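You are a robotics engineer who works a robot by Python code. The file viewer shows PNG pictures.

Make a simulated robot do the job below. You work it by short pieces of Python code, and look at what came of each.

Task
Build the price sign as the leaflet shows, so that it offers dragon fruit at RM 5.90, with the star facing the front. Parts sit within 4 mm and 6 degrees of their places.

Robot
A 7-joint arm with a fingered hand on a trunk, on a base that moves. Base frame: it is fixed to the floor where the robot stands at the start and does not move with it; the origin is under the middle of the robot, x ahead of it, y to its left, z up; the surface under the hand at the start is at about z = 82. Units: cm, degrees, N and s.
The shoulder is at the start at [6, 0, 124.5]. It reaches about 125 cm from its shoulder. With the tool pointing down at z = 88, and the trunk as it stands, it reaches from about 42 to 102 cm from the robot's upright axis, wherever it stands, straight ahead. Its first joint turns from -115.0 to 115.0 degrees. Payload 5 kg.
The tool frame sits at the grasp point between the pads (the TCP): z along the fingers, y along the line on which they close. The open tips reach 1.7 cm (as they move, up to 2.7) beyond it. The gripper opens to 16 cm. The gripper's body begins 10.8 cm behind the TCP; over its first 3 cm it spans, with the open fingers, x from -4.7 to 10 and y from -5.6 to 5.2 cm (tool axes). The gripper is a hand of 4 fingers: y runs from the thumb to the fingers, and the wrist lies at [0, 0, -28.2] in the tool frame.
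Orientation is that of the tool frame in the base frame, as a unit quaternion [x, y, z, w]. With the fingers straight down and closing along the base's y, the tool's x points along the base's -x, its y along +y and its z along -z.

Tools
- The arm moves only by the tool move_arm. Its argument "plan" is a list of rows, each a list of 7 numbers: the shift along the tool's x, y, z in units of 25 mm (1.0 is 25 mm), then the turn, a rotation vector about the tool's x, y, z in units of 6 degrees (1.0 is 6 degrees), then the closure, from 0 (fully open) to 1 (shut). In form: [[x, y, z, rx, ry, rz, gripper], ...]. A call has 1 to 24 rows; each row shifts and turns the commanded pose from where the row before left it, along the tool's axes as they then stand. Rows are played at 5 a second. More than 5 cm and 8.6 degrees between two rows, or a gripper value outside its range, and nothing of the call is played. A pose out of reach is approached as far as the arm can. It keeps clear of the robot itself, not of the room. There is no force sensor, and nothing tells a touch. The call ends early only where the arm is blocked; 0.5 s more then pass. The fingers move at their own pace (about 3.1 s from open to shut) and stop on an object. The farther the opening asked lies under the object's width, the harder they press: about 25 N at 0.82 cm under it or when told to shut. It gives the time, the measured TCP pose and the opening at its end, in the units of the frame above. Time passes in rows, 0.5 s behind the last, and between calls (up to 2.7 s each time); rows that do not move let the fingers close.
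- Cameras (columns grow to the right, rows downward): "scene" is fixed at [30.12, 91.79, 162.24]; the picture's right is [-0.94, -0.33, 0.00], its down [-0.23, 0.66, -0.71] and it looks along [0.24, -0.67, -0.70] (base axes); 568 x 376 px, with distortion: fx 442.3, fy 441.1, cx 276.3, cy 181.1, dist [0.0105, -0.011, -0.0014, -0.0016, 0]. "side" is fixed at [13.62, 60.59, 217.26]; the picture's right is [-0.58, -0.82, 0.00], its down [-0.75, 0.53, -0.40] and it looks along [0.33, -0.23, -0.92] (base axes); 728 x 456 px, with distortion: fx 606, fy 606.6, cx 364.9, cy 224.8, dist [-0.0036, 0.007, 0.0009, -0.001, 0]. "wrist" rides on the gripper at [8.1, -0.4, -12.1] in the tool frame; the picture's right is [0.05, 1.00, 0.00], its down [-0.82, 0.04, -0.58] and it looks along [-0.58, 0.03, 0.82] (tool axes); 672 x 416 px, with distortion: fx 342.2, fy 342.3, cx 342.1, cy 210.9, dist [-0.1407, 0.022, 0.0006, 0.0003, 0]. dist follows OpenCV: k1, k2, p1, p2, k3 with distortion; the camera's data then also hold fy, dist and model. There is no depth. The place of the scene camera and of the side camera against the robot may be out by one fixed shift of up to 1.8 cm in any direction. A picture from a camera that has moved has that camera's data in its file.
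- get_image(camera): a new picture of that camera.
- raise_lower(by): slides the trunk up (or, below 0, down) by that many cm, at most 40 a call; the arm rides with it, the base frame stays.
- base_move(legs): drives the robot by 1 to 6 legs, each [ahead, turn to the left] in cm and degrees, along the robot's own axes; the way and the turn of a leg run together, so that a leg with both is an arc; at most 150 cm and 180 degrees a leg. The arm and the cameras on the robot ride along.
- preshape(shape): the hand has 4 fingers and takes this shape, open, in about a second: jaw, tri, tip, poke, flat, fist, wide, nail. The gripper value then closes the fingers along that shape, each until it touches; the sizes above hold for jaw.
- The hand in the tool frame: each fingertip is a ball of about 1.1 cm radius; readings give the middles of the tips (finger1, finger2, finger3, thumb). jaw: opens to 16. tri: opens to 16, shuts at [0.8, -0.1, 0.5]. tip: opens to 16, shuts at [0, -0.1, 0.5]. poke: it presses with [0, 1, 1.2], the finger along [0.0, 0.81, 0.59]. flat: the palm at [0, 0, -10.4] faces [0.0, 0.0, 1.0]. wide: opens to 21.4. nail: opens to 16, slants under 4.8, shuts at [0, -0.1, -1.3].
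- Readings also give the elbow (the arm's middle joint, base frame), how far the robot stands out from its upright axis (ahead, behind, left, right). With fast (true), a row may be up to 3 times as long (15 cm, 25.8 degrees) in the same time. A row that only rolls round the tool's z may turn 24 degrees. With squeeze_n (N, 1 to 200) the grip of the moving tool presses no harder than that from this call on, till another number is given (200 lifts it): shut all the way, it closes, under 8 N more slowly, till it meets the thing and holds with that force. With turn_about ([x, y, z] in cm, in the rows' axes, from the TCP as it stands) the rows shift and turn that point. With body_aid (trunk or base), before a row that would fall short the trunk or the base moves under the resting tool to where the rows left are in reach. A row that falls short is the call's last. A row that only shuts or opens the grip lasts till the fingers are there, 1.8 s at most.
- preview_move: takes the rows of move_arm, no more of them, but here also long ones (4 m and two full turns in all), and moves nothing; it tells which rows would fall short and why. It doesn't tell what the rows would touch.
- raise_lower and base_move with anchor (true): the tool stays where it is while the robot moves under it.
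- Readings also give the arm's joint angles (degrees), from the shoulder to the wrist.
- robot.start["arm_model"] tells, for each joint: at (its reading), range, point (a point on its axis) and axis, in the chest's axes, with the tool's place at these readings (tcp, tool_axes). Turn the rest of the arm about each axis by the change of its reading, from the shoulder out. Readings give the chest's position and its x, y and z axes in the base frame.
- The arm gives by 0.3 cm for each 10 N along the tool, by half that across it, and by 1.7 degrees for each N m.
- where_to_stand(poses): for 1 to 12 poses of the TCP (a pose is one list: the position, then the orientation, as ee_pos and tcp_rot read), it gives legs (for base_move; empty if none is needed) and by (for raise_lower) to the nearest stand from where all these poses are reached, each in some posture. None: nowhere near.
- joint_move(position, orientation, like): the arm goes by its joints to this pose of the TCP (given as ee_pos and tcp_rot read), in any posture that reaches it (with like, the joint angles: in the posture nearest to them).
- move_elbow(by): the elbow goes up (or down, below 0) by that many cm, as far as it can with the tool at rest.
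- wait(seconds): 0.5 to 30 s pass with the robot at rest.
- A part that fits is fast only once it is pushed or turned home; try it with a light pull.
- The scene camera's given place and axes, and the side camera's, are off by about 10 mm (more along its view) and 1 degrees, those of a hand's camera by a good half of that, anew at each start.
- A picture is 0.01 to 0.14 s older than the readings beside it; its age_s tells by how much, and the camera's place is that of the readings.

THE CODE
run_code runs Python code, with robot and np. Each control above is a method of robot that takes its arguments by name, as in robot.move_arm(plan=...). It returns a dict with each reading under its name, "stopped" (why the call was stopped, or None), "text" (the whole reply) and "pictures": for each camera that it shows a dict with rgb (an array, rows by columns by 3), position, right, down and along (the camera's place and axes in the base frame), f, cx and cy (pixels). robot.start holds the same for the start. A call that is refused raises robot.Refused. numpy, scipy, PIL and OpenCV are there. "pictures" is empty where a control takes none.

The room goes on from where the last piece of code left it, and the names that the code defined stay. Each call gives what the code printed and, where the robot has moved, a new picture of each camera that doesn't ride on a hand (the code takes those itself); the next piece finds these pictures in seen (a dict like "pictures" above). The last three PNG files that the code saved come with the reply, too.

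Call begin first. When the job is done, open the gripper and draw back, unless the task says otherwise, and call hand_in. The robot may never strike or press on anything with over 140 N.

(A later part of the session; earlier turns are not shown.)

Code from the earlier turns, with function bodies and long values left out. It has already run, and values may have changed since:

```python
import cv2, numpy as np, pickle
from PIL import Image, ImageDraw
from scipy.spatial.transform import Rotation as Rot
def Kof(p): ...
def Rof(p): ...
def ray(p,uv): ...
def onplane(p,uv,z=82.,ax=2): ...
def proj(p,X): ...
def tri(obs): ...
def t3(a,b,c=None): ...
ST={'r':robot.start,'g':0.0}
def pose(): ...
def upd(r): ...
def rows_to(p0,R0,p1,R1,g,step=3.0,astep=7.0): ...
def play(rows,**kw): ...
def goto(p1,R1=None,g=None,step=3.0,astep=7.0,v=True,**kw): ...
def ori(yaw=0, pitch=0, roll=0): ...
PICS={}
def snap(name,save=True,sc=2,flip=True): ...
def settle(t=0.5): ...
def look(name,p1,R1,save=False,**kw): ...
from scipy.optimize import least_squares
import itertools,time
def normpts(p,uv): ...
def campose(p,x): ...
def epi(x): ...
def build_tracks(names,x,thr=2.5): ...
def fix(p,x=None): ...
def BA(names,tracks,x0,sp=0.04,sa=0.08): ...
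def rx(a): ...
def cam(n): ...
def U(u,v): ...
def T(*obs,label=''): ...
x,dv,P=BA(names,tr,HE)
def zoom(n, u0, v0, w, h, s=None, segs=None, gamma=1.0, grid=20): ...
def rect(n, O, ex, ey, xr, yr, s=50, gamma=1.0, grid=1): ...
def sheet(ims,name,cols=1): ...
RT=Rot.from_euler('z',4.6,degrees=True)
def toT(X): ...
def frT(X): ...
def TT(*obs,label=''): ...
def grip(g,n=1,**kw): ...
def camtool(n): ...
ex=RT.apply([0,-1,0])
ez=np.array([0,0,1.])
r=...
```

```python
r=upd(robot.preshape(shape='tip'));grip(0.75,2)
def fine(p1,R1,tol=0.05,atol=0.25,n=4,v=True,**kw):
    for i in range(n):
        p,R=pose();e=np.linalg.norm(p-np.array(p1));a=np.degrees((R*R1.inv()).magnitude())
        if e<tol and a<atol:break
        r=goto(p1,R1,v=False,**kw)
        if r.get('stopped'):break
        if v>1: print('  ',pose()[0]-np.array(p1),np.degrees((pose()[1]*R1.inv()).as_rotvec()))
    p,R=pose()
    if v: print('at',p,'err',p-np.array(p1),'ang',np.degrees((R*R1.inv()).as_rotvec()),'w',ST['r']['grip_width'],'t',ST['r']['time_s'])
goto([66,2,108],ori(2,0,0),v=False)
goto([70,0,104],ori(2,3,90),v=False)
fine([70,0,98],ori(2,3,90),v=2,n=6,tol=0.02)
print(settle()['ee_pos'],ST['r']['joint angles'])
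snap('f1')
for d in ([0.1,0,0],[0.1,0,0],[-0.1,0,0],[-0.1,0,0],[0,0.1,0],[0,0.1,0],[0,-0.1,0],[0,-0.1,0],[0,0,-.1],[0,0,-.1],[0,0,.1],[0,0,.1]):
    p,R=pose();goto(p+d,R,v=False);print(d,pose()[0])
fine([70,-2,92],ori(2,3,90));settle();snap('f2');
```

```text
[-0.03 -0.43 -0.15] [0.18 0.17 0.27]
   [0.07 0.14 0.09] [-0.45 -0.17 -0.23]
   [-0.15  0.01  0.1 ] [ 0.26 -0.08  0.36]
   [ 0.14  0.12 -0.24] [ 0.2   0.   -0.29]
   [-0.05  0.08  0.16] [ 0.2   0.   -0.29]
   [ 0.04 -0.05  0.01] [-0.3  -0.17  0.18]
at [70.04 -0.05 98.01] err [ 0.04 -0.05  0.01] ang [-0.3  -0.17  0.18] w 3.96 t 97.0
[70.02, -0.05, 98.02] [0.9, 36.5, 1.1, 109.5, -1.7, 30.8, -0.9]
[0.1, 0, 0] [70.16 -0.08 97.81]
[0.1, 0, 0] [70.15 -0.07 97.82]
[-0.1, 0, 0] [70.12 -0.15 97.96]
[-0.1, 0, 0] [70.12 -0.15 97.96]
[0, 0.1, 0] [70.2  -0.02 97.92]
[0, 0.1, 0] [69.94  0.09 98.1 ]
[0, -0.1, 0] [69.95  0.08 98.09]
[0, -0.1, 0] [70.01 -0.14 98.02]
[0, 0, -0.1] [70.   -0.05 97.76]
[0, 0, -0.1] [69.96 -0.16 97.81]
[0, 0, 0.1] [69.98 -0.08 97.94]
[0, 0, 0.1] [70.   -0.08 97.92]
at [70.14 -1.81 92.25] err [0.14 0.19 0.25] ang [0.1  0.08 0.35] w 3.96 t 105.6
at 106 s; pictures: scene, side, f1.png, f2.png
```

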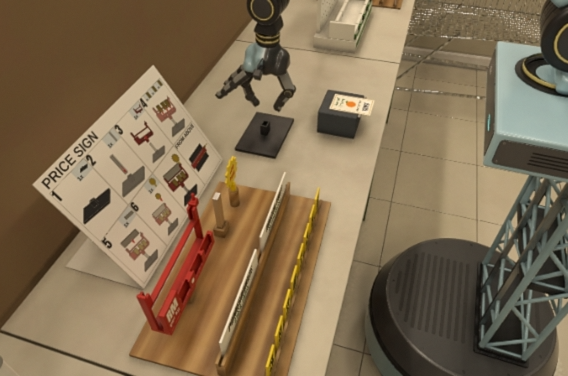

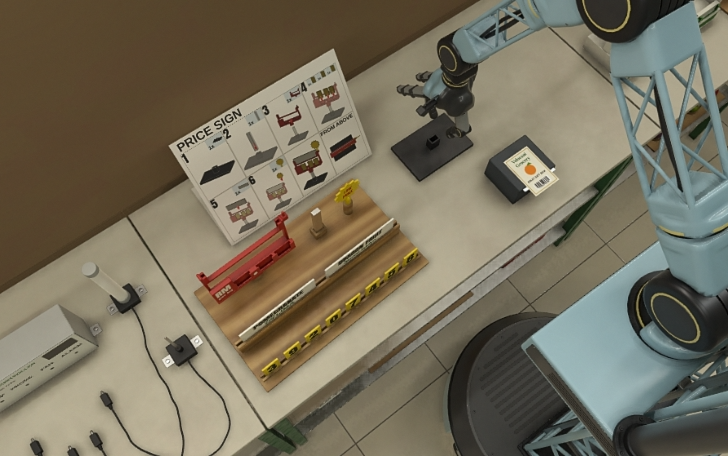

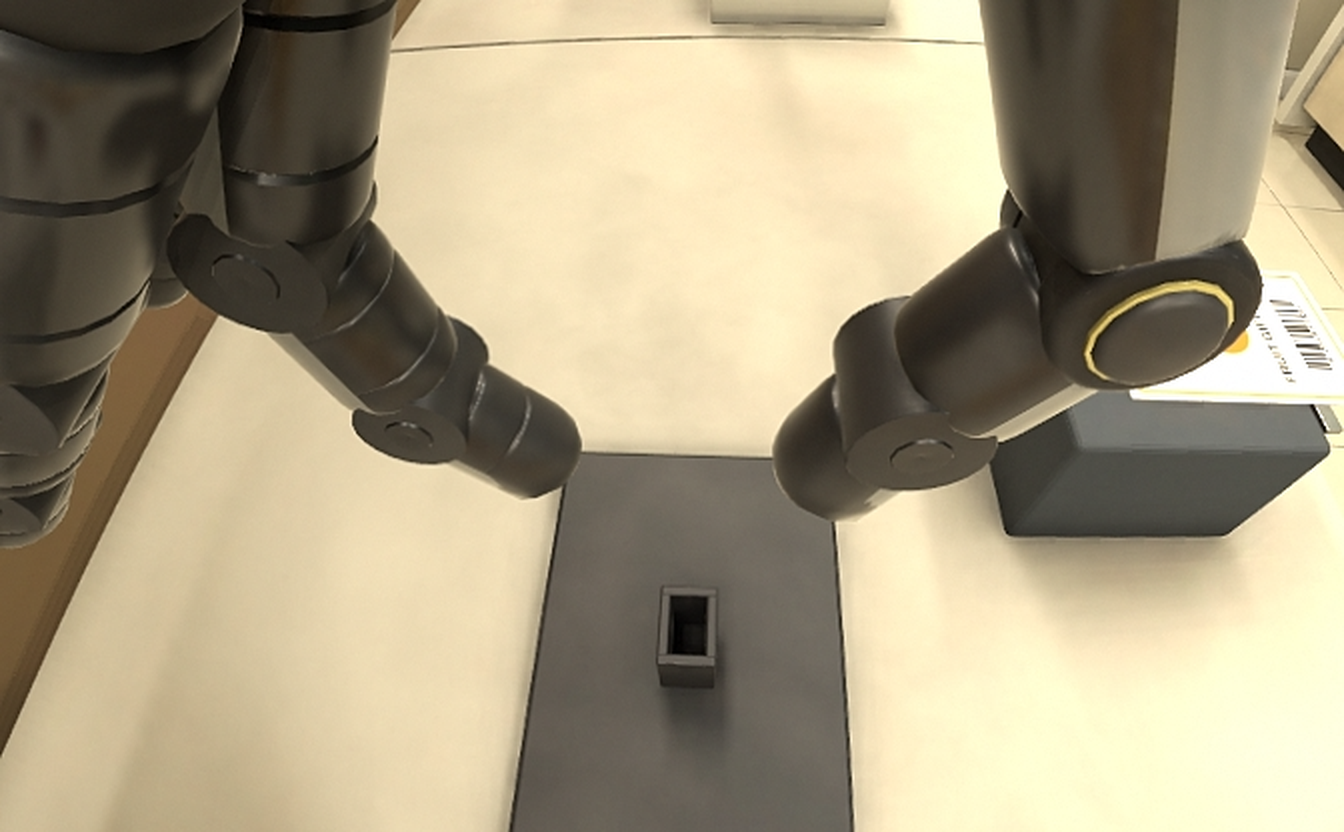

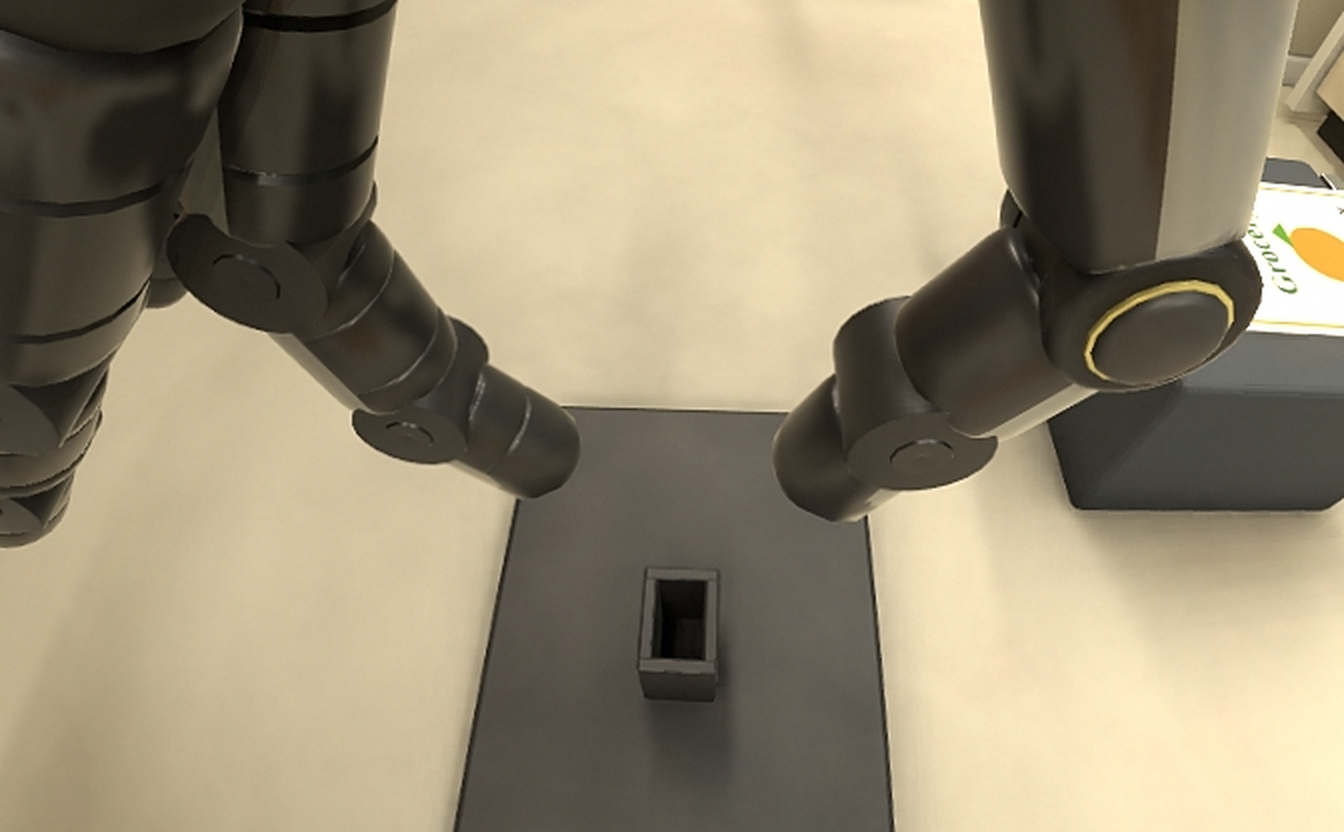

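```python
R0=ori(2,3,90)
goto([70,0,102],R0)
def rel(d,n=1,rv=(0,0,0),R=None,**kw):
    R=R or pose()[1]
    dd=R.inv().apply(np.array(d,float))/n/2.5; w=R.inv().apply(np.array(rv,float))/n/6
    return play([[*map(float,dd),*map(float,w),ST['g']]]*n,**kw)
def show(l=''):
    p,R=pose();print(l,p,np.degrees((R*R0.inv()).as_rotvec()),ST['r']['joint angles'],ST['r']['elbow'])
for i in range(3): rel([0,0,0]);show('0')
for i in range(6): rel([0,0,-0.2]);show('dn')
for i in range(6): rel([0.05,0,0]);show('+x')
for i in range(6): rel([-0.05,0,0]);show('-x')
for i in range(6): rel([0,0.05,0]);show('+y')
for i in range(6): rel([0,-0.05,0]);show('-y')
```

```text
at [ 70.05  -0.04 101.62] err [ 0.05 -0.04 -0.38] ang [-0.13 -0.   -0.3 ] w 3.96 t 107.3
0 [ 70.04  -0.05 101.61] [-0.13 -0.   -0.3 ] [1.1, 33.4, 1.3, 108.9, -1.2, 34.8, -0.9] [37.05, -0.58, 163.6]
0 [ 70.05  -0.06 101.58] [-0.13 -0.   -0.3 ] [1.1, 33.4, 1.4, 108.9, -1.2, 34.8, -0.9] [37.05, -0.58, 163.6]
0 [ 70.06  -0.06 101.57] [-0.13 -0.   -0.3 ] [1.1, 33.4, 1.4, 108.9, -1.2, 34.8, -0.9] [37.05, -0.58, 163.6]
dn [ 69.97  -0.07 101.57] [-0.13 -0.   -0.3 ] [1.1, 33.5, 1.3, 109.1, -1.2, 34.5, -0.9] [37.15, -0.48, 163.56]
dn [ 70.04  -0.05 101.38] [-0.13 -0.   -0.3 ] [1.1, 33.7, 1.3, 109.1, -1.2, 34.3, -0.9] [37.46, -0.39, 163.3]
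dn [ 70.15  -0.09 101.17] [-0.05  0.08 -0.3 ] [1.2, 33.8, 1.3, 109.1, -1.2, 34.3, -0.9] [37.34, -0.7, 163.13]
dn [ 70.05  -0.01 101.17] [-0.13 -0.   -0.3 ] [1.1, 33.9, 1.3, 109.2, -1.3, 34.0, -0.9] [37.53, -0.31, 163.34]
dn [ 69.96  -0.07 100.82] [-0.13  0.16 -0.22] [1.1, 34.1, 1.3, 109.2, -1.3, 33.8, -0.9] [37.58, -0.16, 163.4]
dn [ 70.     0.04 100.65] [-0.13 -0.   -0.22] [1.1, 34.2, 1.3, 109.2, -1.3, 33.7, -0.8] [37.67, -0.39, 163.44]
+x [ 70.14  -0.08 100.67] [-0.13 -0.   -0.22] [1.1, 34.3, 1.3, 109.1, -1.3, 33.7, -0.8] [37.39, -0.44, 163.1]
+x [ 70.16  -0.04 100.57] [-0.05  0.08 -0.22] [1.1, 34.4, 1.3, 109.0, -1.3, 33.7, -0.9] [37.62, -0.74, 162.95]
+x [ 70.16  -0.03 100.57] [-0.13 -0.   -0.22] [1.1, 34.4, 1.3, 109.0, -1.3, 33.7, -0.9] [37.62, -0.74, 162.95]
+x [ 70.22  -0.2  100.76] [-0.13 -0.   -0.22] [1.1, 34.3, 1.3, 109.0, -1.3, 33.8, -0.9] [37.57, -0.62, 162.91]
+x [ 70.22  -0.19 100.76] [-0.13 -0.   -0.22] [1.1, 34.3, 1.3, 109.0, -1.3, 33.8, -0.9] [37.57, -0.62, 162.91]
+x [ 70.26  -0.01 100.64] [-0.13 -0.   -0.22] [1.1, 34.5, 1.3, 108.8, -1.3, 33.9, -0.8] [37.66, -0.35, 163.06]
-x [ 70.24  -0.01 100.65] [-0.13 -0.   -0.22] [1.1, 34.5, 1.3, 108.8, -1.3, 33.9, -0.8] [37.66, -0.35, 163.06]
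-x [ 70.23  -0.01 100.64] [-0.13 -0.   -0.22] [1.1, 34.5, 1.3, 108.8, -1.3, 33.9, -0.8] [37.66, -0.35, 163.06]
-x [ 70.1   -0.21 100.58] [-0.13 -0.   -0.22] [1.2, 34.4, 1.3, 108.9, -1.3, 33.8, -0.9] [37.66, -0.35, 163.06]
-x [ 70.03  -0.05 100.66] [-0.13 -0.   -0.22] [1.1, 34.4, 1.3, 109.1, -1.3, 33.7, -0.9] [37.62, -0.34, 163.42]
-x [ 70.05  -0.05 100.67] [-0.13 -0.   -0.22] [1.1, 34.4, 1.3, 109.1, -1.3, 33.7, -0.9] [37.62, -0.34, 163.42]
-x [ 69.92  -0.17 100.67] [-0.13 -0.   -0.22] [1.1, 34.3, 1.3, 109.2, -1.3, 33.6, -0.9] [37.62, -0.34, 163.42]
+y [ 69.93  -0.17 100.68] [-0.13 -0.   -0.22] [1.1, 34.3, 1.3, 109.2, -1.3, 33.6, -0.9] [37.62, -0.34, 163.42]
+y [ 69.91  -0.05 100.58] [-0.13 -0.   -0.22] [1.0, 34.3, 1.3, 109.2, -1.3, 33.6, -0.8] [37.62, -0.34, 163.42]
+y [ 70.03   0.17 100.45] [-0.13 -0.   -0.22] [0.9, 34.4, 1.3, 109.1, -1.3, 33.6, -0.6] [37.94, -0.48, 163.16]
+y [ 69.96   0.09 100.64] [-0.13 -0.   -0.22] [0.9, 34.3, 1.3, 109.2, -1.3, 33.6, -0.6] [37.57, -0.38, 163.23]
+y [ 69.98   0.09 100.63] [-0.13 -0.   -0.22] [0.9, 34.3, 1.3, 109.2, -1.3, 33.6, -0.6] [37.57, -0.38, 163.23]
+y [ 69.9    0.27 100.6 ] [-0.13 -0.   -0.22] [0.8, 34.3, 1.3, 109.3, -1.3, 33.6, -0.5] [37.69, 0.0, 162.91]
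-y [ 69.91   0.31 100.78] [-0.13 -0.   -0.22] [0.8, 34.2, 1.3, 109.3, -1.3, 33.7, -0.5] [37.56, -0.42, 163.33]
-y [ 69.98   0.18 100.67] [-0.05  0.08 -0.22] [0.9, 34.2, 1.3, 109.2, -1.3, 33.7, -0.6] [37.92, -0.08, 163.3]
-y [ 69.99   0.17 100.66] [-0.13 -0.   -0.22] [0.9, 34.3, 1.3, 109.2, -1.3, 33.7, -0.6] [37.8, -0.51, 163.37]
-y [ 70.09   0.1  100.71] [-0.05  0.08 -0.22] [1.0, 34.3, 1.3, 109.1, -1.3, 33.7, -0.7] [37.8, -0.51, 163.37]
-y [ 70.08   0.11 100.72] [-0.13 -0.   -0.22] [1.0, 34.3, 1.3, 109.1, -1.3, 33.7, -0.7] [37.8, -0.51, 163.37]
-y [ 70.03   0.03 100.65] [-0.05  0.08 -0.22] [1.1, 34.3, 1.3, 109.2, -1.3, 33.7, -0.8] [37.8, -0.62, 163.22]
at 121 s; pictures: scene, side
```

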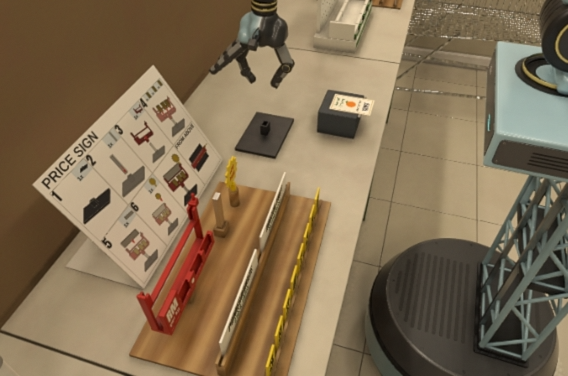

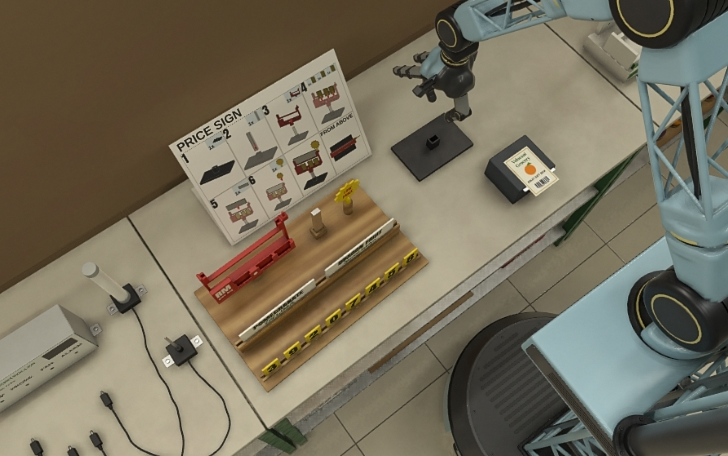

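```python
print([camtool(n)['position'] for n in ('b1','b5','c3','f1','f2')])
CMD={'p':pose()[0],'R':pose()[1]};LOG=[]
def play(rows,**kw):
    r=None
    for i in range(0,len(rows),24):
        ch=rows[i:i+24]
        r=upd(robot.move_arm(plan=ch,**kw))
        for w in ch:
            CMD['p']=CMD['p']+CMD['R'].apply(np.array(w[:3])*2.5);CMD['R']=CMD['R']*Rot.from_rotvec(np.radians(np.array(w[3:6])*6))
        p,R=pose();LOG.append(np.r_[p-CMD['p'],np.degrees((R*CMD['R'].inv()).as_rotvec())])
        if r.get('stopped'): print(r['text']);break
    return r
def rep(l=''):
    r=ST['r'];print(l,'cmd',CMD['p'],'dev',LOG[-1],'w',r['grip_width'],'t',r['time_s'])
def goto(p1,R1=None,g=None,step=3.0,astep=7.0,v=True,**kw):
    if R1 is None:R1=CMD['R']
    if g is None:g=ST['g']
    ST['g']=g
    r=play(rows_to(CMD['p'],CMD['R'],p1,R1,g,step,astep),**kw)
    if v:rep()
    return r
def rel(d,**kw): return goto(CMD['p']+np.array(d,float),**kw)
def rezero(k):
    m=np.mean(LOG[-k:],0);print('rezero',m,'sd',np.std(LOG[-k:],0));CMD['p']=CMD['p']+m[:3];CMD['R']=Rot.from_rotvec(np.radians(m[3:]))*CMD['R']
rng=np.random.default_rng(0)
for i in range(16):
    goto(np.array([70,0,102])+rng.uniform(-1.5,1.5,3),Rot.from_rotvec(np.radians(rng.uniform(-2,2,3)))*R0,v=False)
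print(np.array(LOG))
rezero(16)
def snap(name,save=True,sc=2,flip=True):
    p=dict(robot.get_image(camera='wrist')['pictures']['wrist'])
    p['tcp'],p['R']=pose(); p['tips']=np.array(ST['r']['fingertips']); p['w']=ST['r']['grip_width']
    p['cp'],p['cR']=CMD['p'].copy(),CMD['R']
    PICS[name]=p
    if save: Image.fromarray(p['rgb']).resize((672*sc,416*sc),Image.LANCZOS).rotate(180).save(name+'.png')
    return p
```

```text
[array([  7.49,   0.06, -11.68]), array([  7.45,   0.25, -11.58]), array([  7.52,   0.13, -11.57]), array([  7.6 ,   0.07, -11.54]), array([  7.54,   0.03, -11.26])]
[[-0.06 -0.11  0.17  0.11  0.17 -0.21]
 [-0.17  0.02 -0.08 -0.14  0.14  0.2 ]
 [-0.09 -0.04 -0.03  0.25 -0.09 -0.09]
 [ 0.   -0.03 -0.12  0.13  0.02 -0.03]
 [ 0.02 -0.    0.01  0.27 -0.13 -0.03]
 [ 0.    0.   -0.15  0.05  0.16  0.08]
 [ 0.21 -0.03  0.01  0.2   0.11 -0.  ]
 [ 0.27 -0.11  0.03 -0.3  -0.1  -0.11]
 [ 0.22 -0.27 -0.01 -0.04 -0.06 -0.1 ]
 [ 0.17  0.08 -0.08 -0.12  0.13  0.14]
 [ 0.15  0.02  0.02  0.2  -0.16 -0.16]
 [ 0.09 -0.28 -0.08  0.03 -0.31 -0.42]
 [-0.01 -0.17 -0.14  0.03 -0.24  0.15]
 [ 0.13 -0.19 -0.02 -0.07 -0.04 -0.07]
 [ 0.14 -0.08 -0.28  0.09 -0.21  0.05]
 [-0.08  0.25 -0.15 -0.04 -0.12 -0.06]]
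rezero [ 0.06 -0.06 -0.06  0.04 -0.05 -0.04] sd [0.12 0.13 0.1  0.15 0.15 0.15]
at 133 s; pictures: scene, side
```

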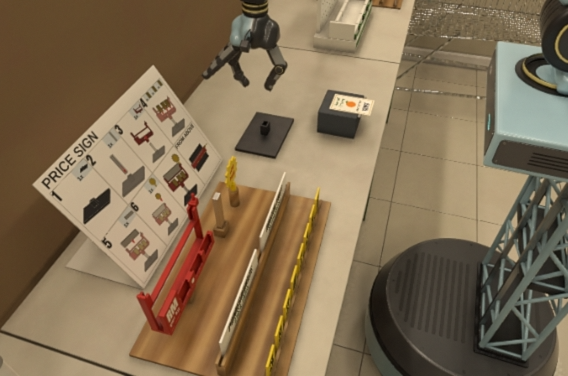

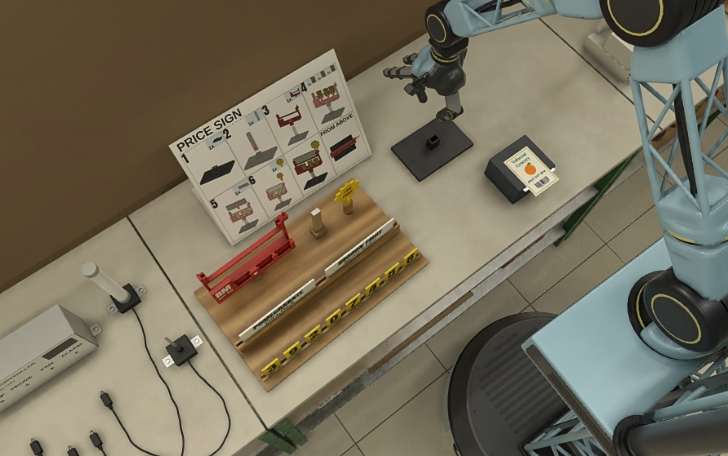

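```python
def mount(p,ref='c'):
    P,R=(p['cp'],p['cR']) if ref=='c' else (p['tcp'],p['R'])
    return R.inv().apply(p['position']-P),R.inv()*Rot.from_matrix(Rof(p).T)
L=[]
for i in range(10):
    goto(np.array([70,0,96])+rng.uniform(-3,3,3),Rot.from_rotvec(np.radians(rng.uniform(-8,8,3)))*R0,v=False);settle()
    p=snap('g%d'%i,False);a,b=mount(p);L.append((a,b));print(a,np.degrees(b.as_rotvec()),LOG[-1][:3],pose()[0]-CMD['p'])
print(np.mean([a for a,b in L],0),np.std([a for a,b in L],0))
A=[mount(PICS[n],'r') for n in PICS]
print(np.mean([a for a,b in A],0),np.std([a for a,b in A],0),len(A))
print(np.degrees(Rot.concatenate([b for a,b in A]).mean().as_rotvec()),np.degrees(Rot.concatenate([b for a,b in L]).mean().as_rotvec()))
```

```text
[  8.3   -0.34 -11.96] [-28.09 -26.81  83.81] [ 0.14  0.15 -0.32] [ 0.13  0.12 -0.31]
[  8.14  -0.47 -11.96] [-28.14 -26.63  83.95] [-0.15 -0.03  0.04] [-0.09 -0.03  0.01]
[  8.24  -0.21 -12.14] [-28.25 -26.68  84.17] [ 0.18 -0.06  0.05] [ 0.2  -0.04  0.04]
[  8.39  -0.58 -12.23] [-28.12 -26.71  83.96] [-0.07  0.19 -0.04] [-0.1   0.21 -0.01]
[  8.33  -0.31 -12.02] [-27.99 -26.95  83.84] [0.12 0.19 0.03] [0.12 0.16 0.  ]
[  8.22  -0.2  -12.24] [-28.09 -26.59  84.09] [ 0.13 -0.05  0.03] [ 0.16 -0.04  0.04]
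[  8.05  -0.19 -12.11] [-27.98 -26.64  83.93] [ 0.16 -0.1  -0.03] [ 0.3  -0.08  0.06]
[  8.22  -0.37 -12.12] [-28.15 -26.65  83.92] [-0.02 -0.04  0.08] [ 0.01 -0.05  0.08]
[  8.33  -0.37 -11.88] [-28.16 -26.7   83.95] [-0.01  0.05 -0.27] [-0.02  0.04 -0.28]
[  8.26  -0.47 -12.  ] [-28.03 -26.64  84.11] [-0.04  0.13 -0.13] [-0.01  0.15 -0.17]
[  8.25  -0.35 -12.07] [0.09 0.12 0.11]
[  8.12  -0.35 -12.11] [0.09 0.08 0.1 ] 39
[-28.13 -26.69  84.07] [-28.1  -26.7   83.97]
at 147 s; pictures: scene, side
```

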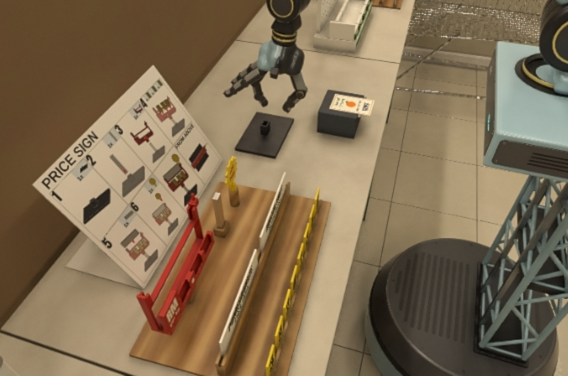

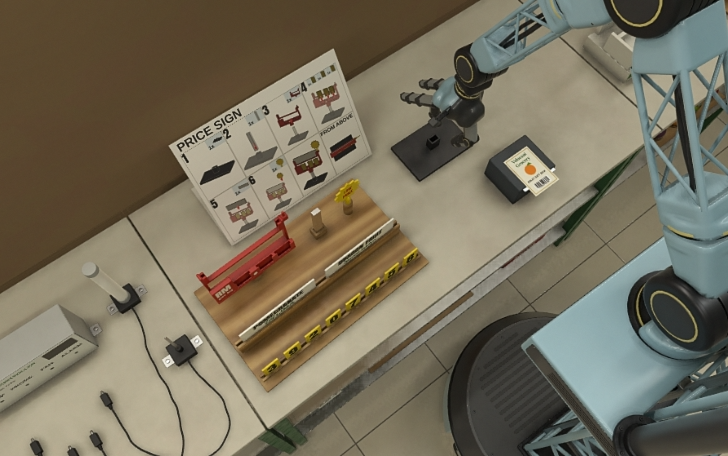

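```python
MP=np.mean([a for a,b in A],0);MR=Rot.concatenate([b for a,b in A]).mean()
def camfrom(p,P,R):
    q=dict(p);q['position']=P+R.apply(MP);q['right'],q['down'],q['along']=(R*MR).as_matrix().T;return fix(q)
AM=robot.start['arm_model']
def FK(j,chest=np.array([0,-0.08,124.57])):
    P=np.array(AM['tcp']);R=Rot.from_matrix(np.array(AM['tool_axes']).T)
    for i in range(6,-1,-1):
        Q=Rot.from_rotvec(np.radians(j[i]-AM['at'][i])*np.array(AM['axis'][i])/np.linalg.norm(AM['axis'][i]));o=np.array(AM['point'][i])
        P=o+Q.apply(P-o);R=Q*R
    return P+chest,R
RB=Rot.from_euler('z',1.8,degrees=True)
def holebox(q,z=86.48):
    s=50;im=np.array(rect(q,[69.98,0.17,z],RB.apply([1,0,0]),RB.apply([0,1,0]),(-1.6,1.6),(-2,2),s,grid=0)).astype(float).mean(2)
    px=im[70:130].mean(0);py=im[:,65:95].mean(1)
    def edge(pr,c,sg):
        g=np.gradient(pr)*sg;i=c-16+np.argmax(g[c-16:c+16]);w=np.maximum(g[i-4:i+5],0)**2;return (w*np.arange(i-4,i+5)).sum()/w.sum()+.5
    x0,x1=edge(px,48,-1)/s-1.6,edge(px,112,1)/s-1.6;y1,y0=2-edge(py,48,-1)/s,2-edge(py,152,1)/s
    return np.array([(x0+x1)/2,(y0+y1)/2,x1-x0,y1-y0])
a=[];b=[];c=[]
for i in range(10):
    p=PICS['g%d'%i];a.append(holebox(fix(p)));b.append(holebox(camfrom(p,p['cp'],p['cR'])));c.append(holebox(camfrom(p,p['tcp'],p['R'])))
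for v in (a,b,c): print(np.mean(v,0),np.std(v,0))
print(np.c_[a,b][:,[0,1,4,5]])
print(holebox(cam('f1')),holebox(cam('f2')),holebox(cam('b5')))
print(FK(ST['r']['joint angles'])[0],CMD['p'],ST['r']['chest position'])
sheet([rect(n,[70,0,83.3],[0,-1,0],[1,0,0],(-10,10),(-7,7),35,gamma=.7) for n in('b5','f1')],'z1',2)
```

```text
[ 0.04 -0.05  1.34  2.1 ] [0.04 0.03 0.01 0.01]
[ 0.05 -0.2   1.34  2.1 ] [0.12 0.1  0.01 0.01]
[ 0.1  -0.14  1.34  2.09] [0.04 0.06 0.02 0.01]
[[ 0.01 -0.08  0.   -0.3 ]
 [ 0.05 -0.03  0.13 -0.12]
 [ 0.09 -0.03 -0.11 -0.09]
 [ 0.05 -0.05  0.26 -0.3 ]
 [-0.04 -0.07  0.01 -0.26]
 [ 0.05 -0.01 -0.1  -0.11]
 [ 0.06 -0.12 -0.08 -0.1 ]
 [ 0.07 -0.02  0.06 -0.12]
 [ 0.09 -0.03  0.11 -0.34]
 [ 0.01 -0.05  0.17 -0.27]]
[0.02 0.03 1.35 2.11] [ 0.1  -0.02  1.33  2.09] [ 0.03 -0.03  1.27  2.07]
[66.95 -0.81 93.49] [67.06 -0.81 93.47] [-0.12, -0.04, 124.46]
at 147 s; pictures: z1.png
```

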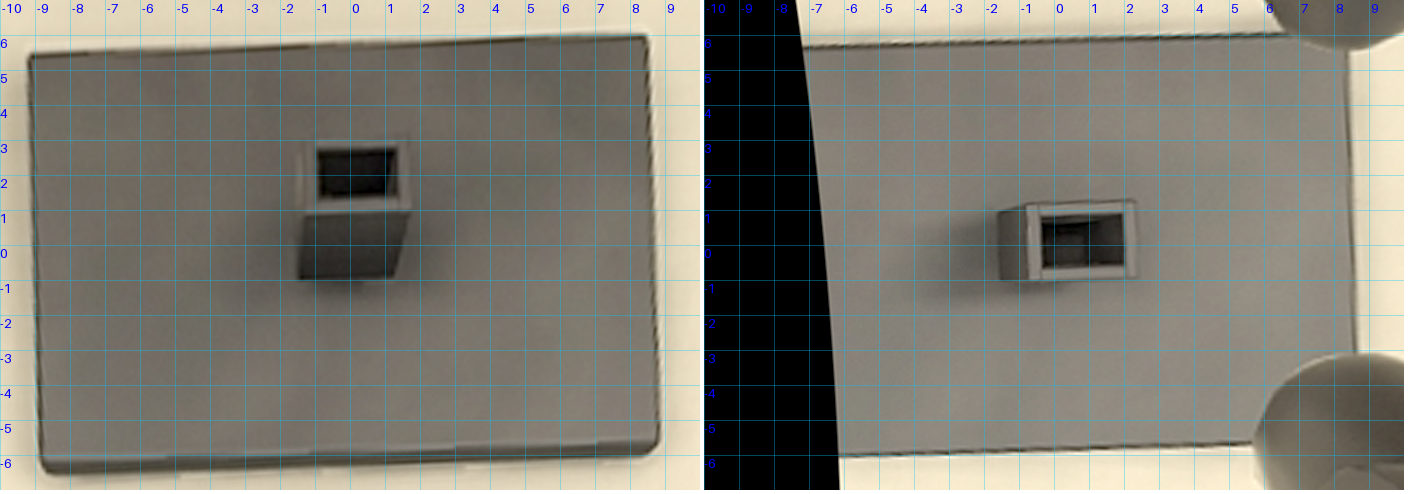

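```python
Q=P[(P[:,0]>77)&(P[:,2]>85)&(P[:,1]>14)&(P[:,1]<56)]
co=least_squares(lambda c:c[0]+c[1]*(Q[:,1]-35)+c[2]*(Q[:,2]-90)-Q[:,0],[80,0,.5],loss='cauchy',f_scale=.2).x;print('leaflet x=',co)
def true(p):
    R=Rot.from_matrix(Rof(p).T)*MR.inv();return p['position']-R.apply(MP),R
def now():
    p=snap('_',False);P_,R_=true(p);P2,R2=pose();return 0.7*P_+0.3*P2,Rot.concatenate([R_,R_,R2]).mean()
def camtool(n):
    p=PICS[n] if isinstance(n,str) else n
    return camfrom(p,np.zeros(3),Rot.identity())
def boxsegs(c,R,h,col=(0,255,0,200)):
    c=np.array(c,float);V={s:c+R.apply(np.array(s)*h) for s in itertools.product((-1,1),repeat=3)}
    return [(V[a],V[b],col) for a,b in itertools.combinations(V,2) if sum(x!=y for x,y in zip(a,b))==1]
def px(n,X):
    p=cam(n) if isinstance(n,str) else n
    uv=proj(p,X);return np.c_[(671.5-uv[:,0])*2,(415.5-uv[:,1])*2]
RP=ori(4.6,3.5,90)
goto([68,5,106],RP)
POST=frT([0.165,-16.93,94.76])
goto([POST[0],POST[1],106],RP)
goto([POST[0],POST[1],99],RP,step=1.5);settle()
snap('h1');print(now()[0],POST)
sheet([zoom('h1',560,420,260,300,3,segs=boxsegs(POST-[0,0,5.9],RT,np.array([.56,.96,5.9])))],'z1')
```

```text
leaflet x= [80.47 -0.03  0.58]
 cmd [ 68.   5. 106.] dev [ 0.03 -0.03 -0.16  0.19  0.1  -0.21] w 3.96 t 148.8
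 cmd [ 66.52  37.14 106.  ] dev [ 0.33 -0.22  0.    0.19  0.1  -0.21] w 3.96 t 151.5
 cmd [66.52 37.14 99.  ] dev [-0.16 -0.17 -0.14  0.19  0.1  -0.21] w 3.96 t 153.1
[66.33 37.07 98.81] [66.52 37.14 94.76]
at 154 s; pictures: scene, side, h1.png, z1.png
```

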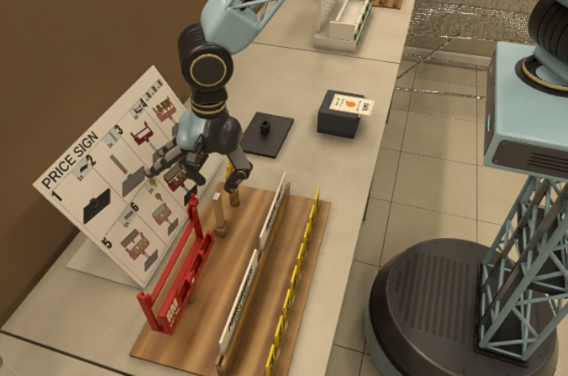

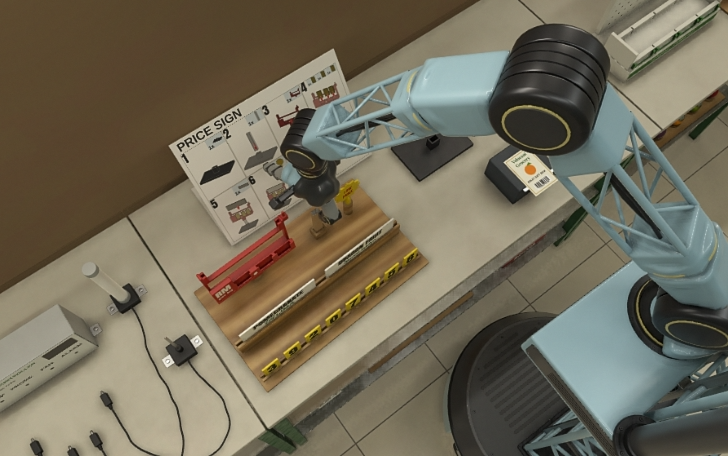

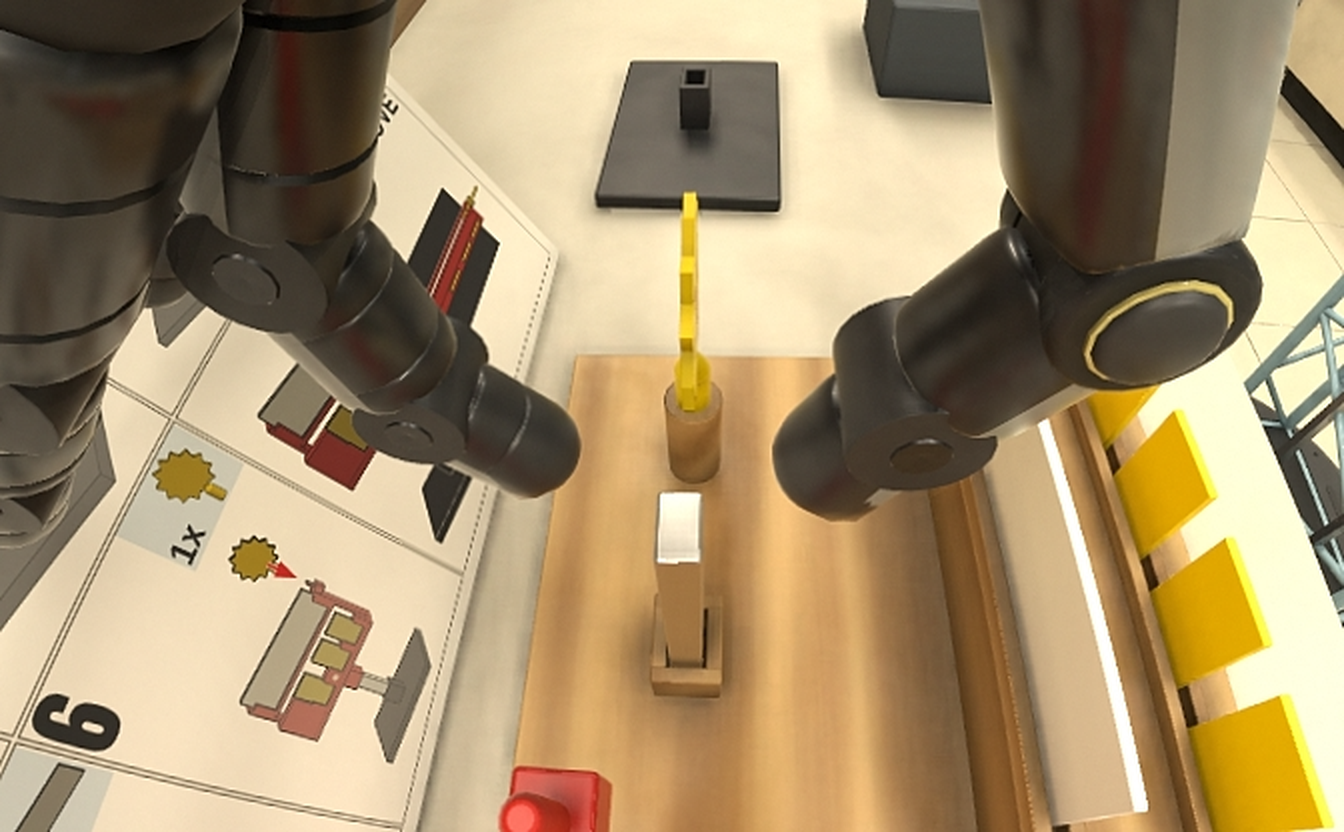

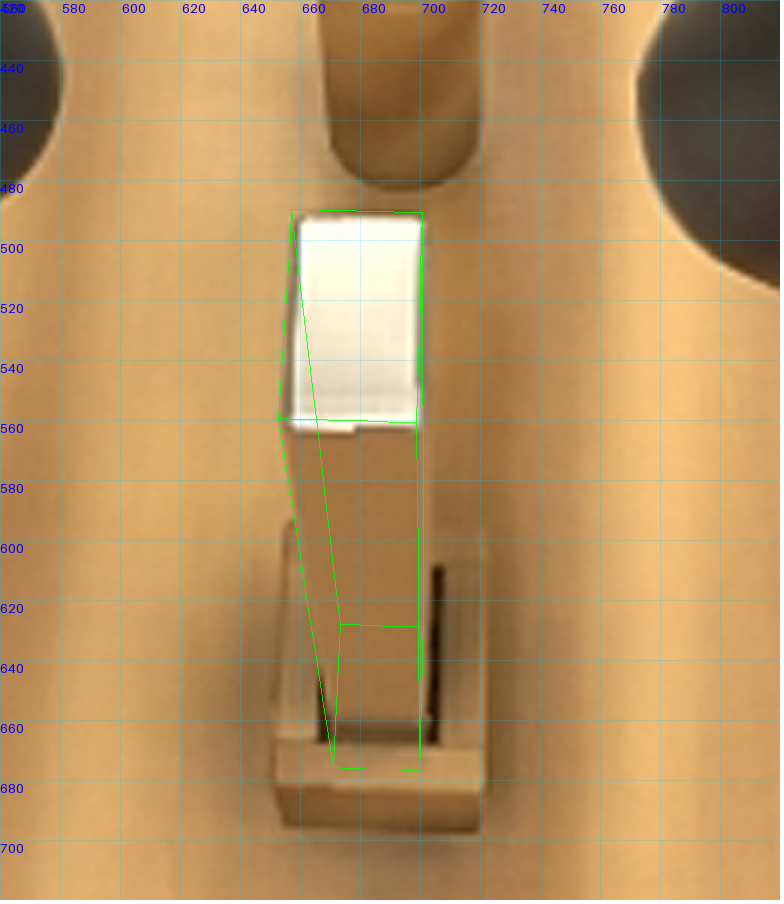

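```python
POST=frT([0.11,-16.9,94.76])
def servo(p1,R1=None,tol=0.06,n=4,gain=0.8,v=True):
    # bring the true TCP to p1 by small corrections
    for i in range(n):
        P_,R_=now();e=np.array(p1)-P_
        if np.abs(e).max()<tol:break
        goto(CMD['p']+gain*e,v=False)
    P_,R_=now()
    if v:print('servo',P_,'err',P_-np.array(p1),'rot',np.degrees((R_*(R1 or CMD['R']).inv()).as_rotvec()))
tgt=np.array([POST[0],POST[1],93.3])-RP.apply([0,-0.1,0.5])
goto(tgt+[0.15,0.1,0.15],RP,step=1.0)
servo(tgt)
snap('h2',False)
r=grip(0.88,2);print(r['fingertips'],r['grip_width'])
r=grip(1.0,3,squeeze_n=20);print(r['fingertips'],r['grip_width'])
settle();snap('h3');rep()
```

```text
cmd [66.68 37.27 93.96] dev [-0.13 -0.16 -0.09  0.19  0.1  -0.21] w 3.96 t 155.4
servo [66.58 37.22 93.79] err [ 0.05  0.06 -0.01] rot [ 0.18  0.06 -0.2 ]
[[3.01, 12.51, -1.52], [0.03, 1.85, 0.61], [-2.99, 12.25, -1.43], [0.07, -2.09, 0.43]] 1.78
[[2.94, 10.69, -0.1], [0.01, 1.27, 0.61], [-3.01, 10.69, -0.16], [-0.01, -1.58, 0.3]] 0.91
 cmd [66.69 37.21 93.81] dev [-0.24 -0.   -0.11  0.19  0.1  -0.21] w 0.94 t 159.8
at 160 s; pictures: scene, side, h3.png
```

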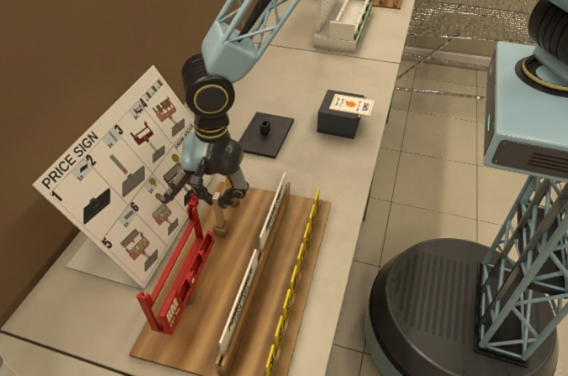

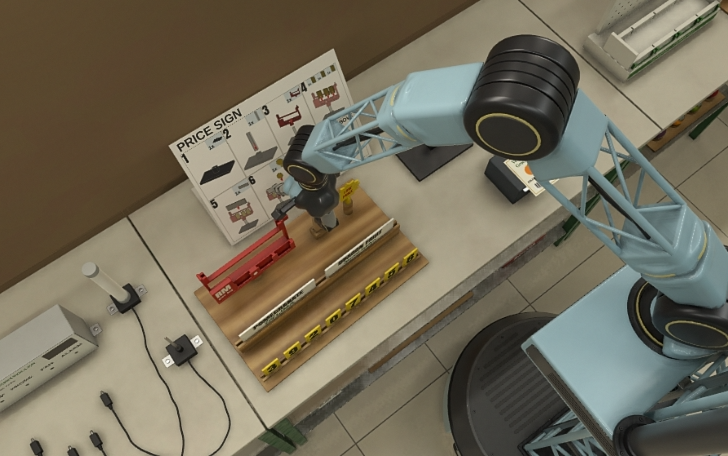

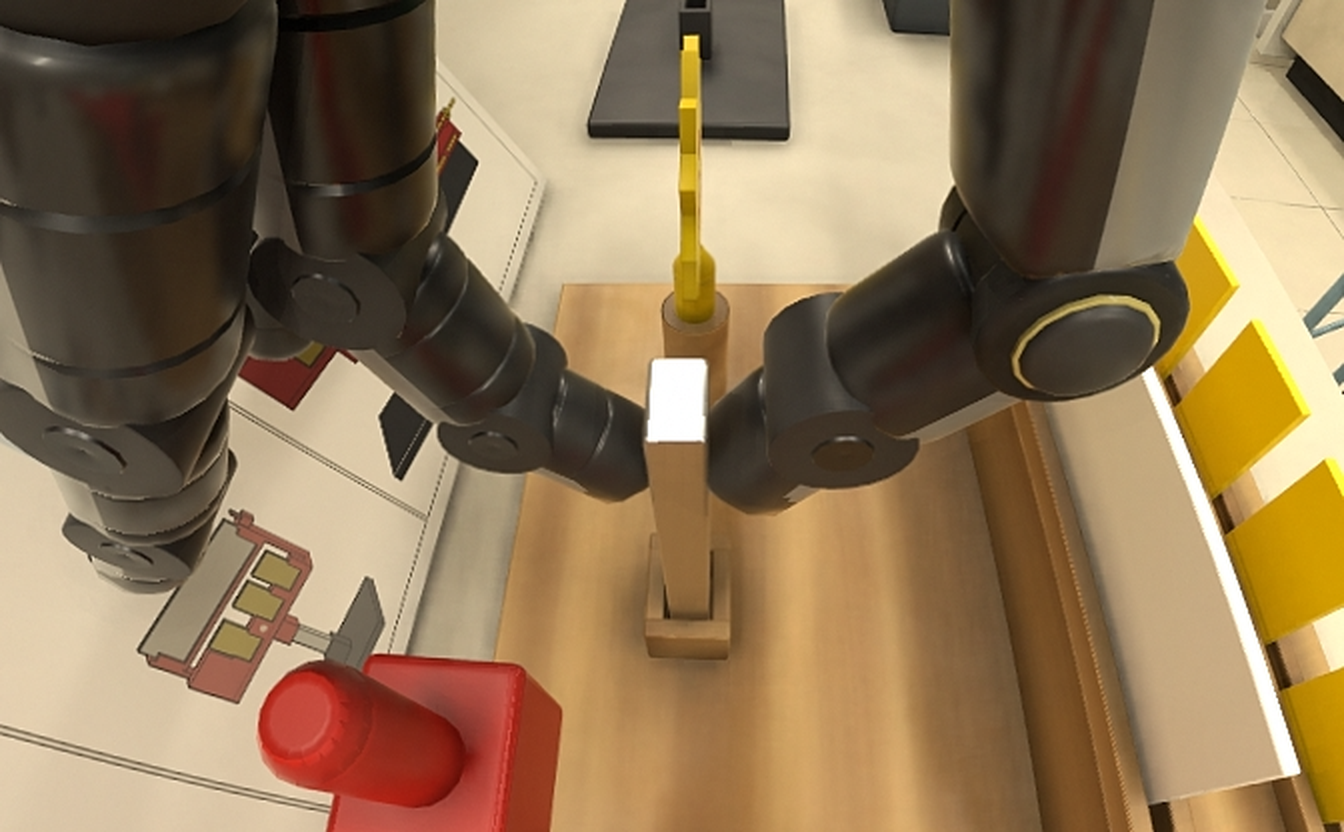

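```python
rel([0,0,4],step=0.7);snap('h4',False)
goto([CMD['p'][0],CMD['p'][1],112],step=2)
RI=ori(1.8,3.5,90)
goto([70,0.1,112],RI,step=2.5)
goto([70,0.1,100],RI,step=2);settle()
snap('h5');print(ST['r']['fingertips'])
sheet([zoom('h4',580,330,200,360,3),zoom('h5',580,330,200,360,3,gamma=.7)],'z1',2)
```

```text
cmd [66.69 37.21 97.81] dev [-0.17 -0.09 -0.05  0.19  0.1  -0.21] w 0.94 t 161.5
 cmd [ 66.69  37.21 112.  ] dev [-0.21  0.02  0.08  0.36 -0.05 -0.29] w 0.94 t 163.4
 cmd [ 70.    0.1 112. ] dev [-0.09  0.04  0.02 -0.13 -0.15 -0.18] w 0.94 t 166.8
 cmd [ 70.    0.1 100. ] dev [ 0.2   0.04 -0.19 -0.13 -0.15 -0.18] w 0.94 t 168.4
[[2.98, 10.25, 0.18], [0.01, 1.27, 0.61], [-2.93, 9.87, 0.31], [-0.01, -1.58, 0.3]]
at 169 s; pictures: scene, side, h5.png, z1.png
```

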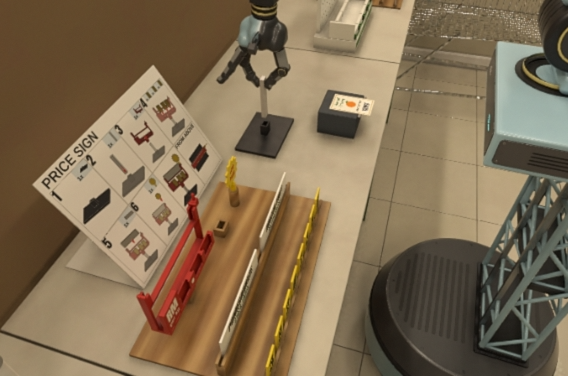

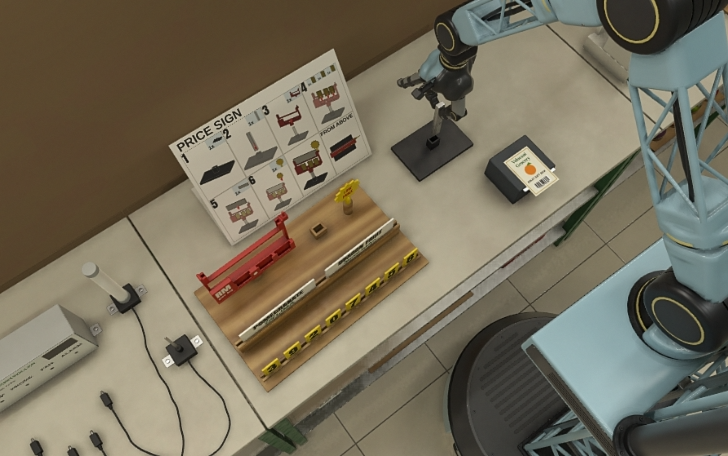

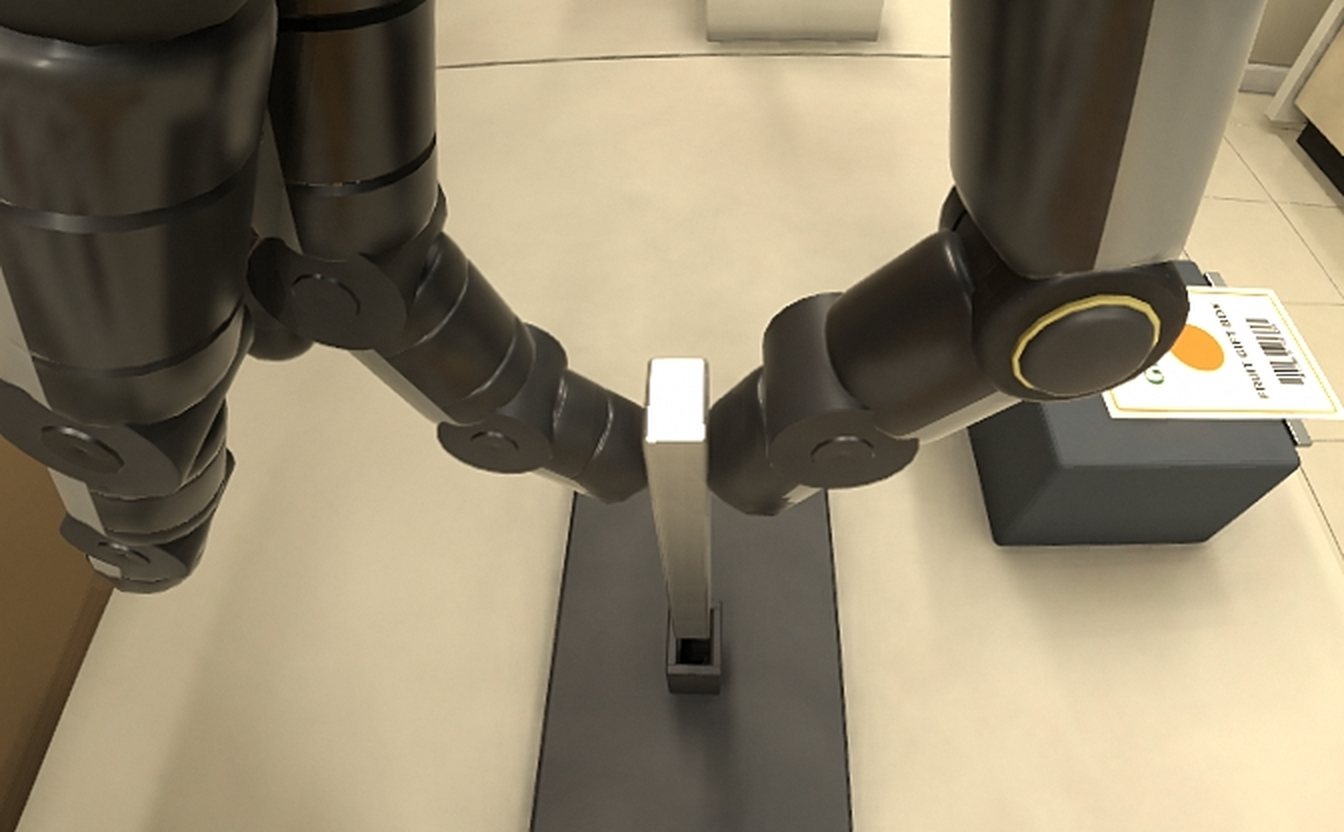

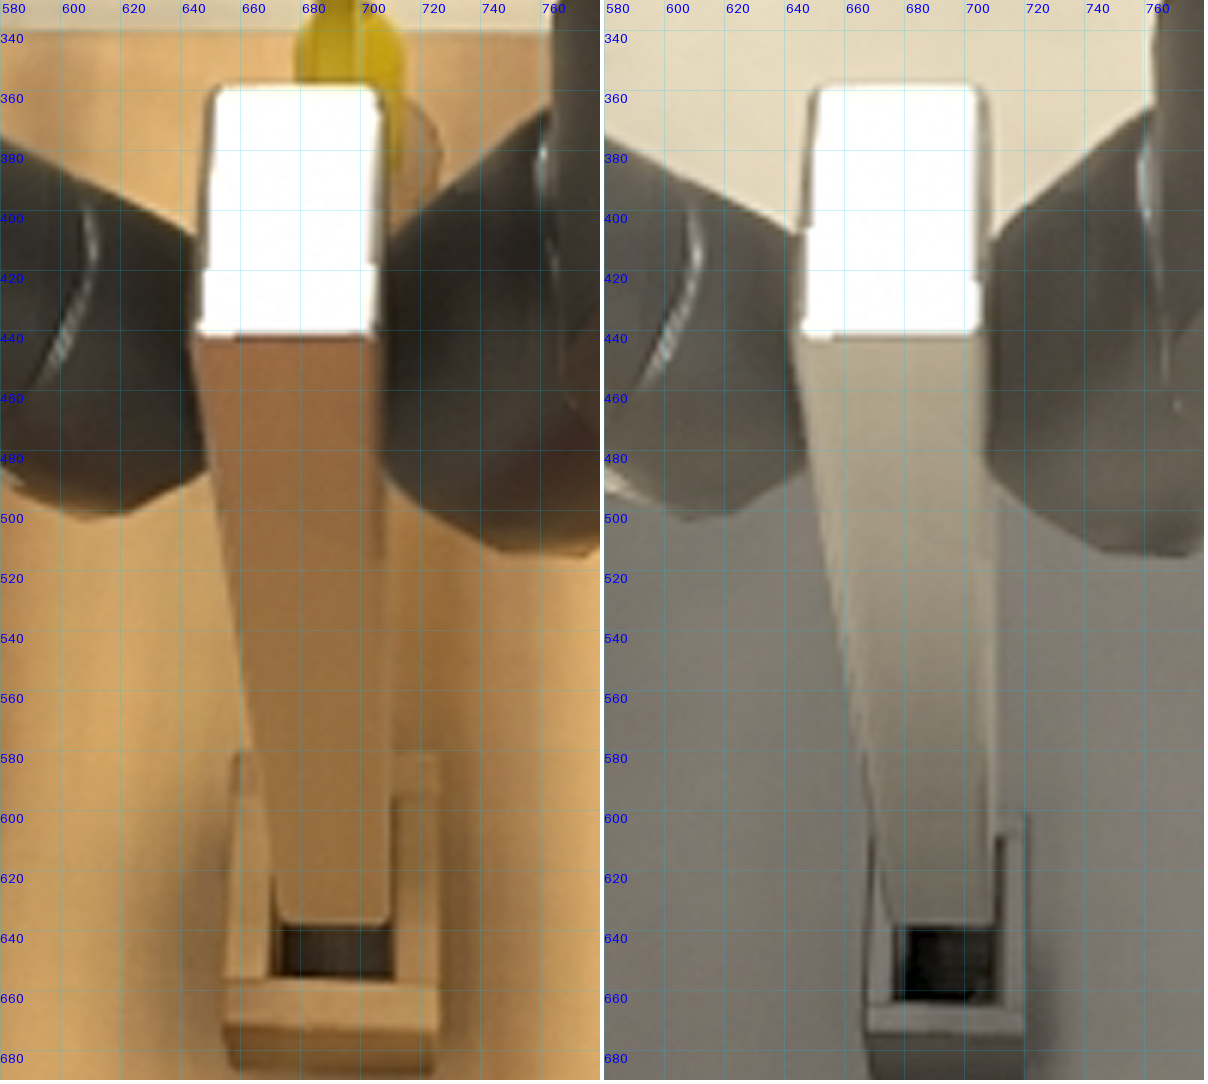

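```python
P3,R3=true(PICS['h3']);print(P3)
top_t=R3.inv().apply(POST-P3);print('top in tool',top_t)
q=cam('h5');P5,R5=true(PICS['h5']);zt=(P5+R5.apply(top_t))[2]
print('top near edge',onplane(q,U(643.5,444),zt-0.05),onplane(q,U(707.5,444),zt-0.05),'far',onplane(q,U(649,357.5),zt),onplane(q,U(708,357.5),zt))
for L_ in (11.6,11.8,12.0):
    print(L_,onplane(q,U(672,638),zt-L_),onplane(q,U(710.5,638),zt-L_))
print('hole near edge',onplane(q,U(676,664),86.48),onplane(q,U(710.5,664.5),86.48))
print(P5,zt)
```

```text
[66.63 37.22 93.83]
top in tool [-0.04 -0.11 -0.94]
top near edge [ 70.81   0.91 100.64] [ 69.63   0.85 100.64] far [ 70.89  -1.12 100.69] [ 69.71  -1.17 100.69]
11.6 [70.73  1.01 89.09] [69.48  0.93 89.09]
11.8 [70.74  0.95 88.89] [69.48  0.87 88.89]
12.0 [70.75  0.89 88.69] [69.48  0.81 88.69]
hole near edge [70.68  1.17 86.48] [69.45  1.11 86.48]
[70.17  0.14 99.76] 100.69469878051812
at 169 s; pictures: none, as the robot has not moved
```

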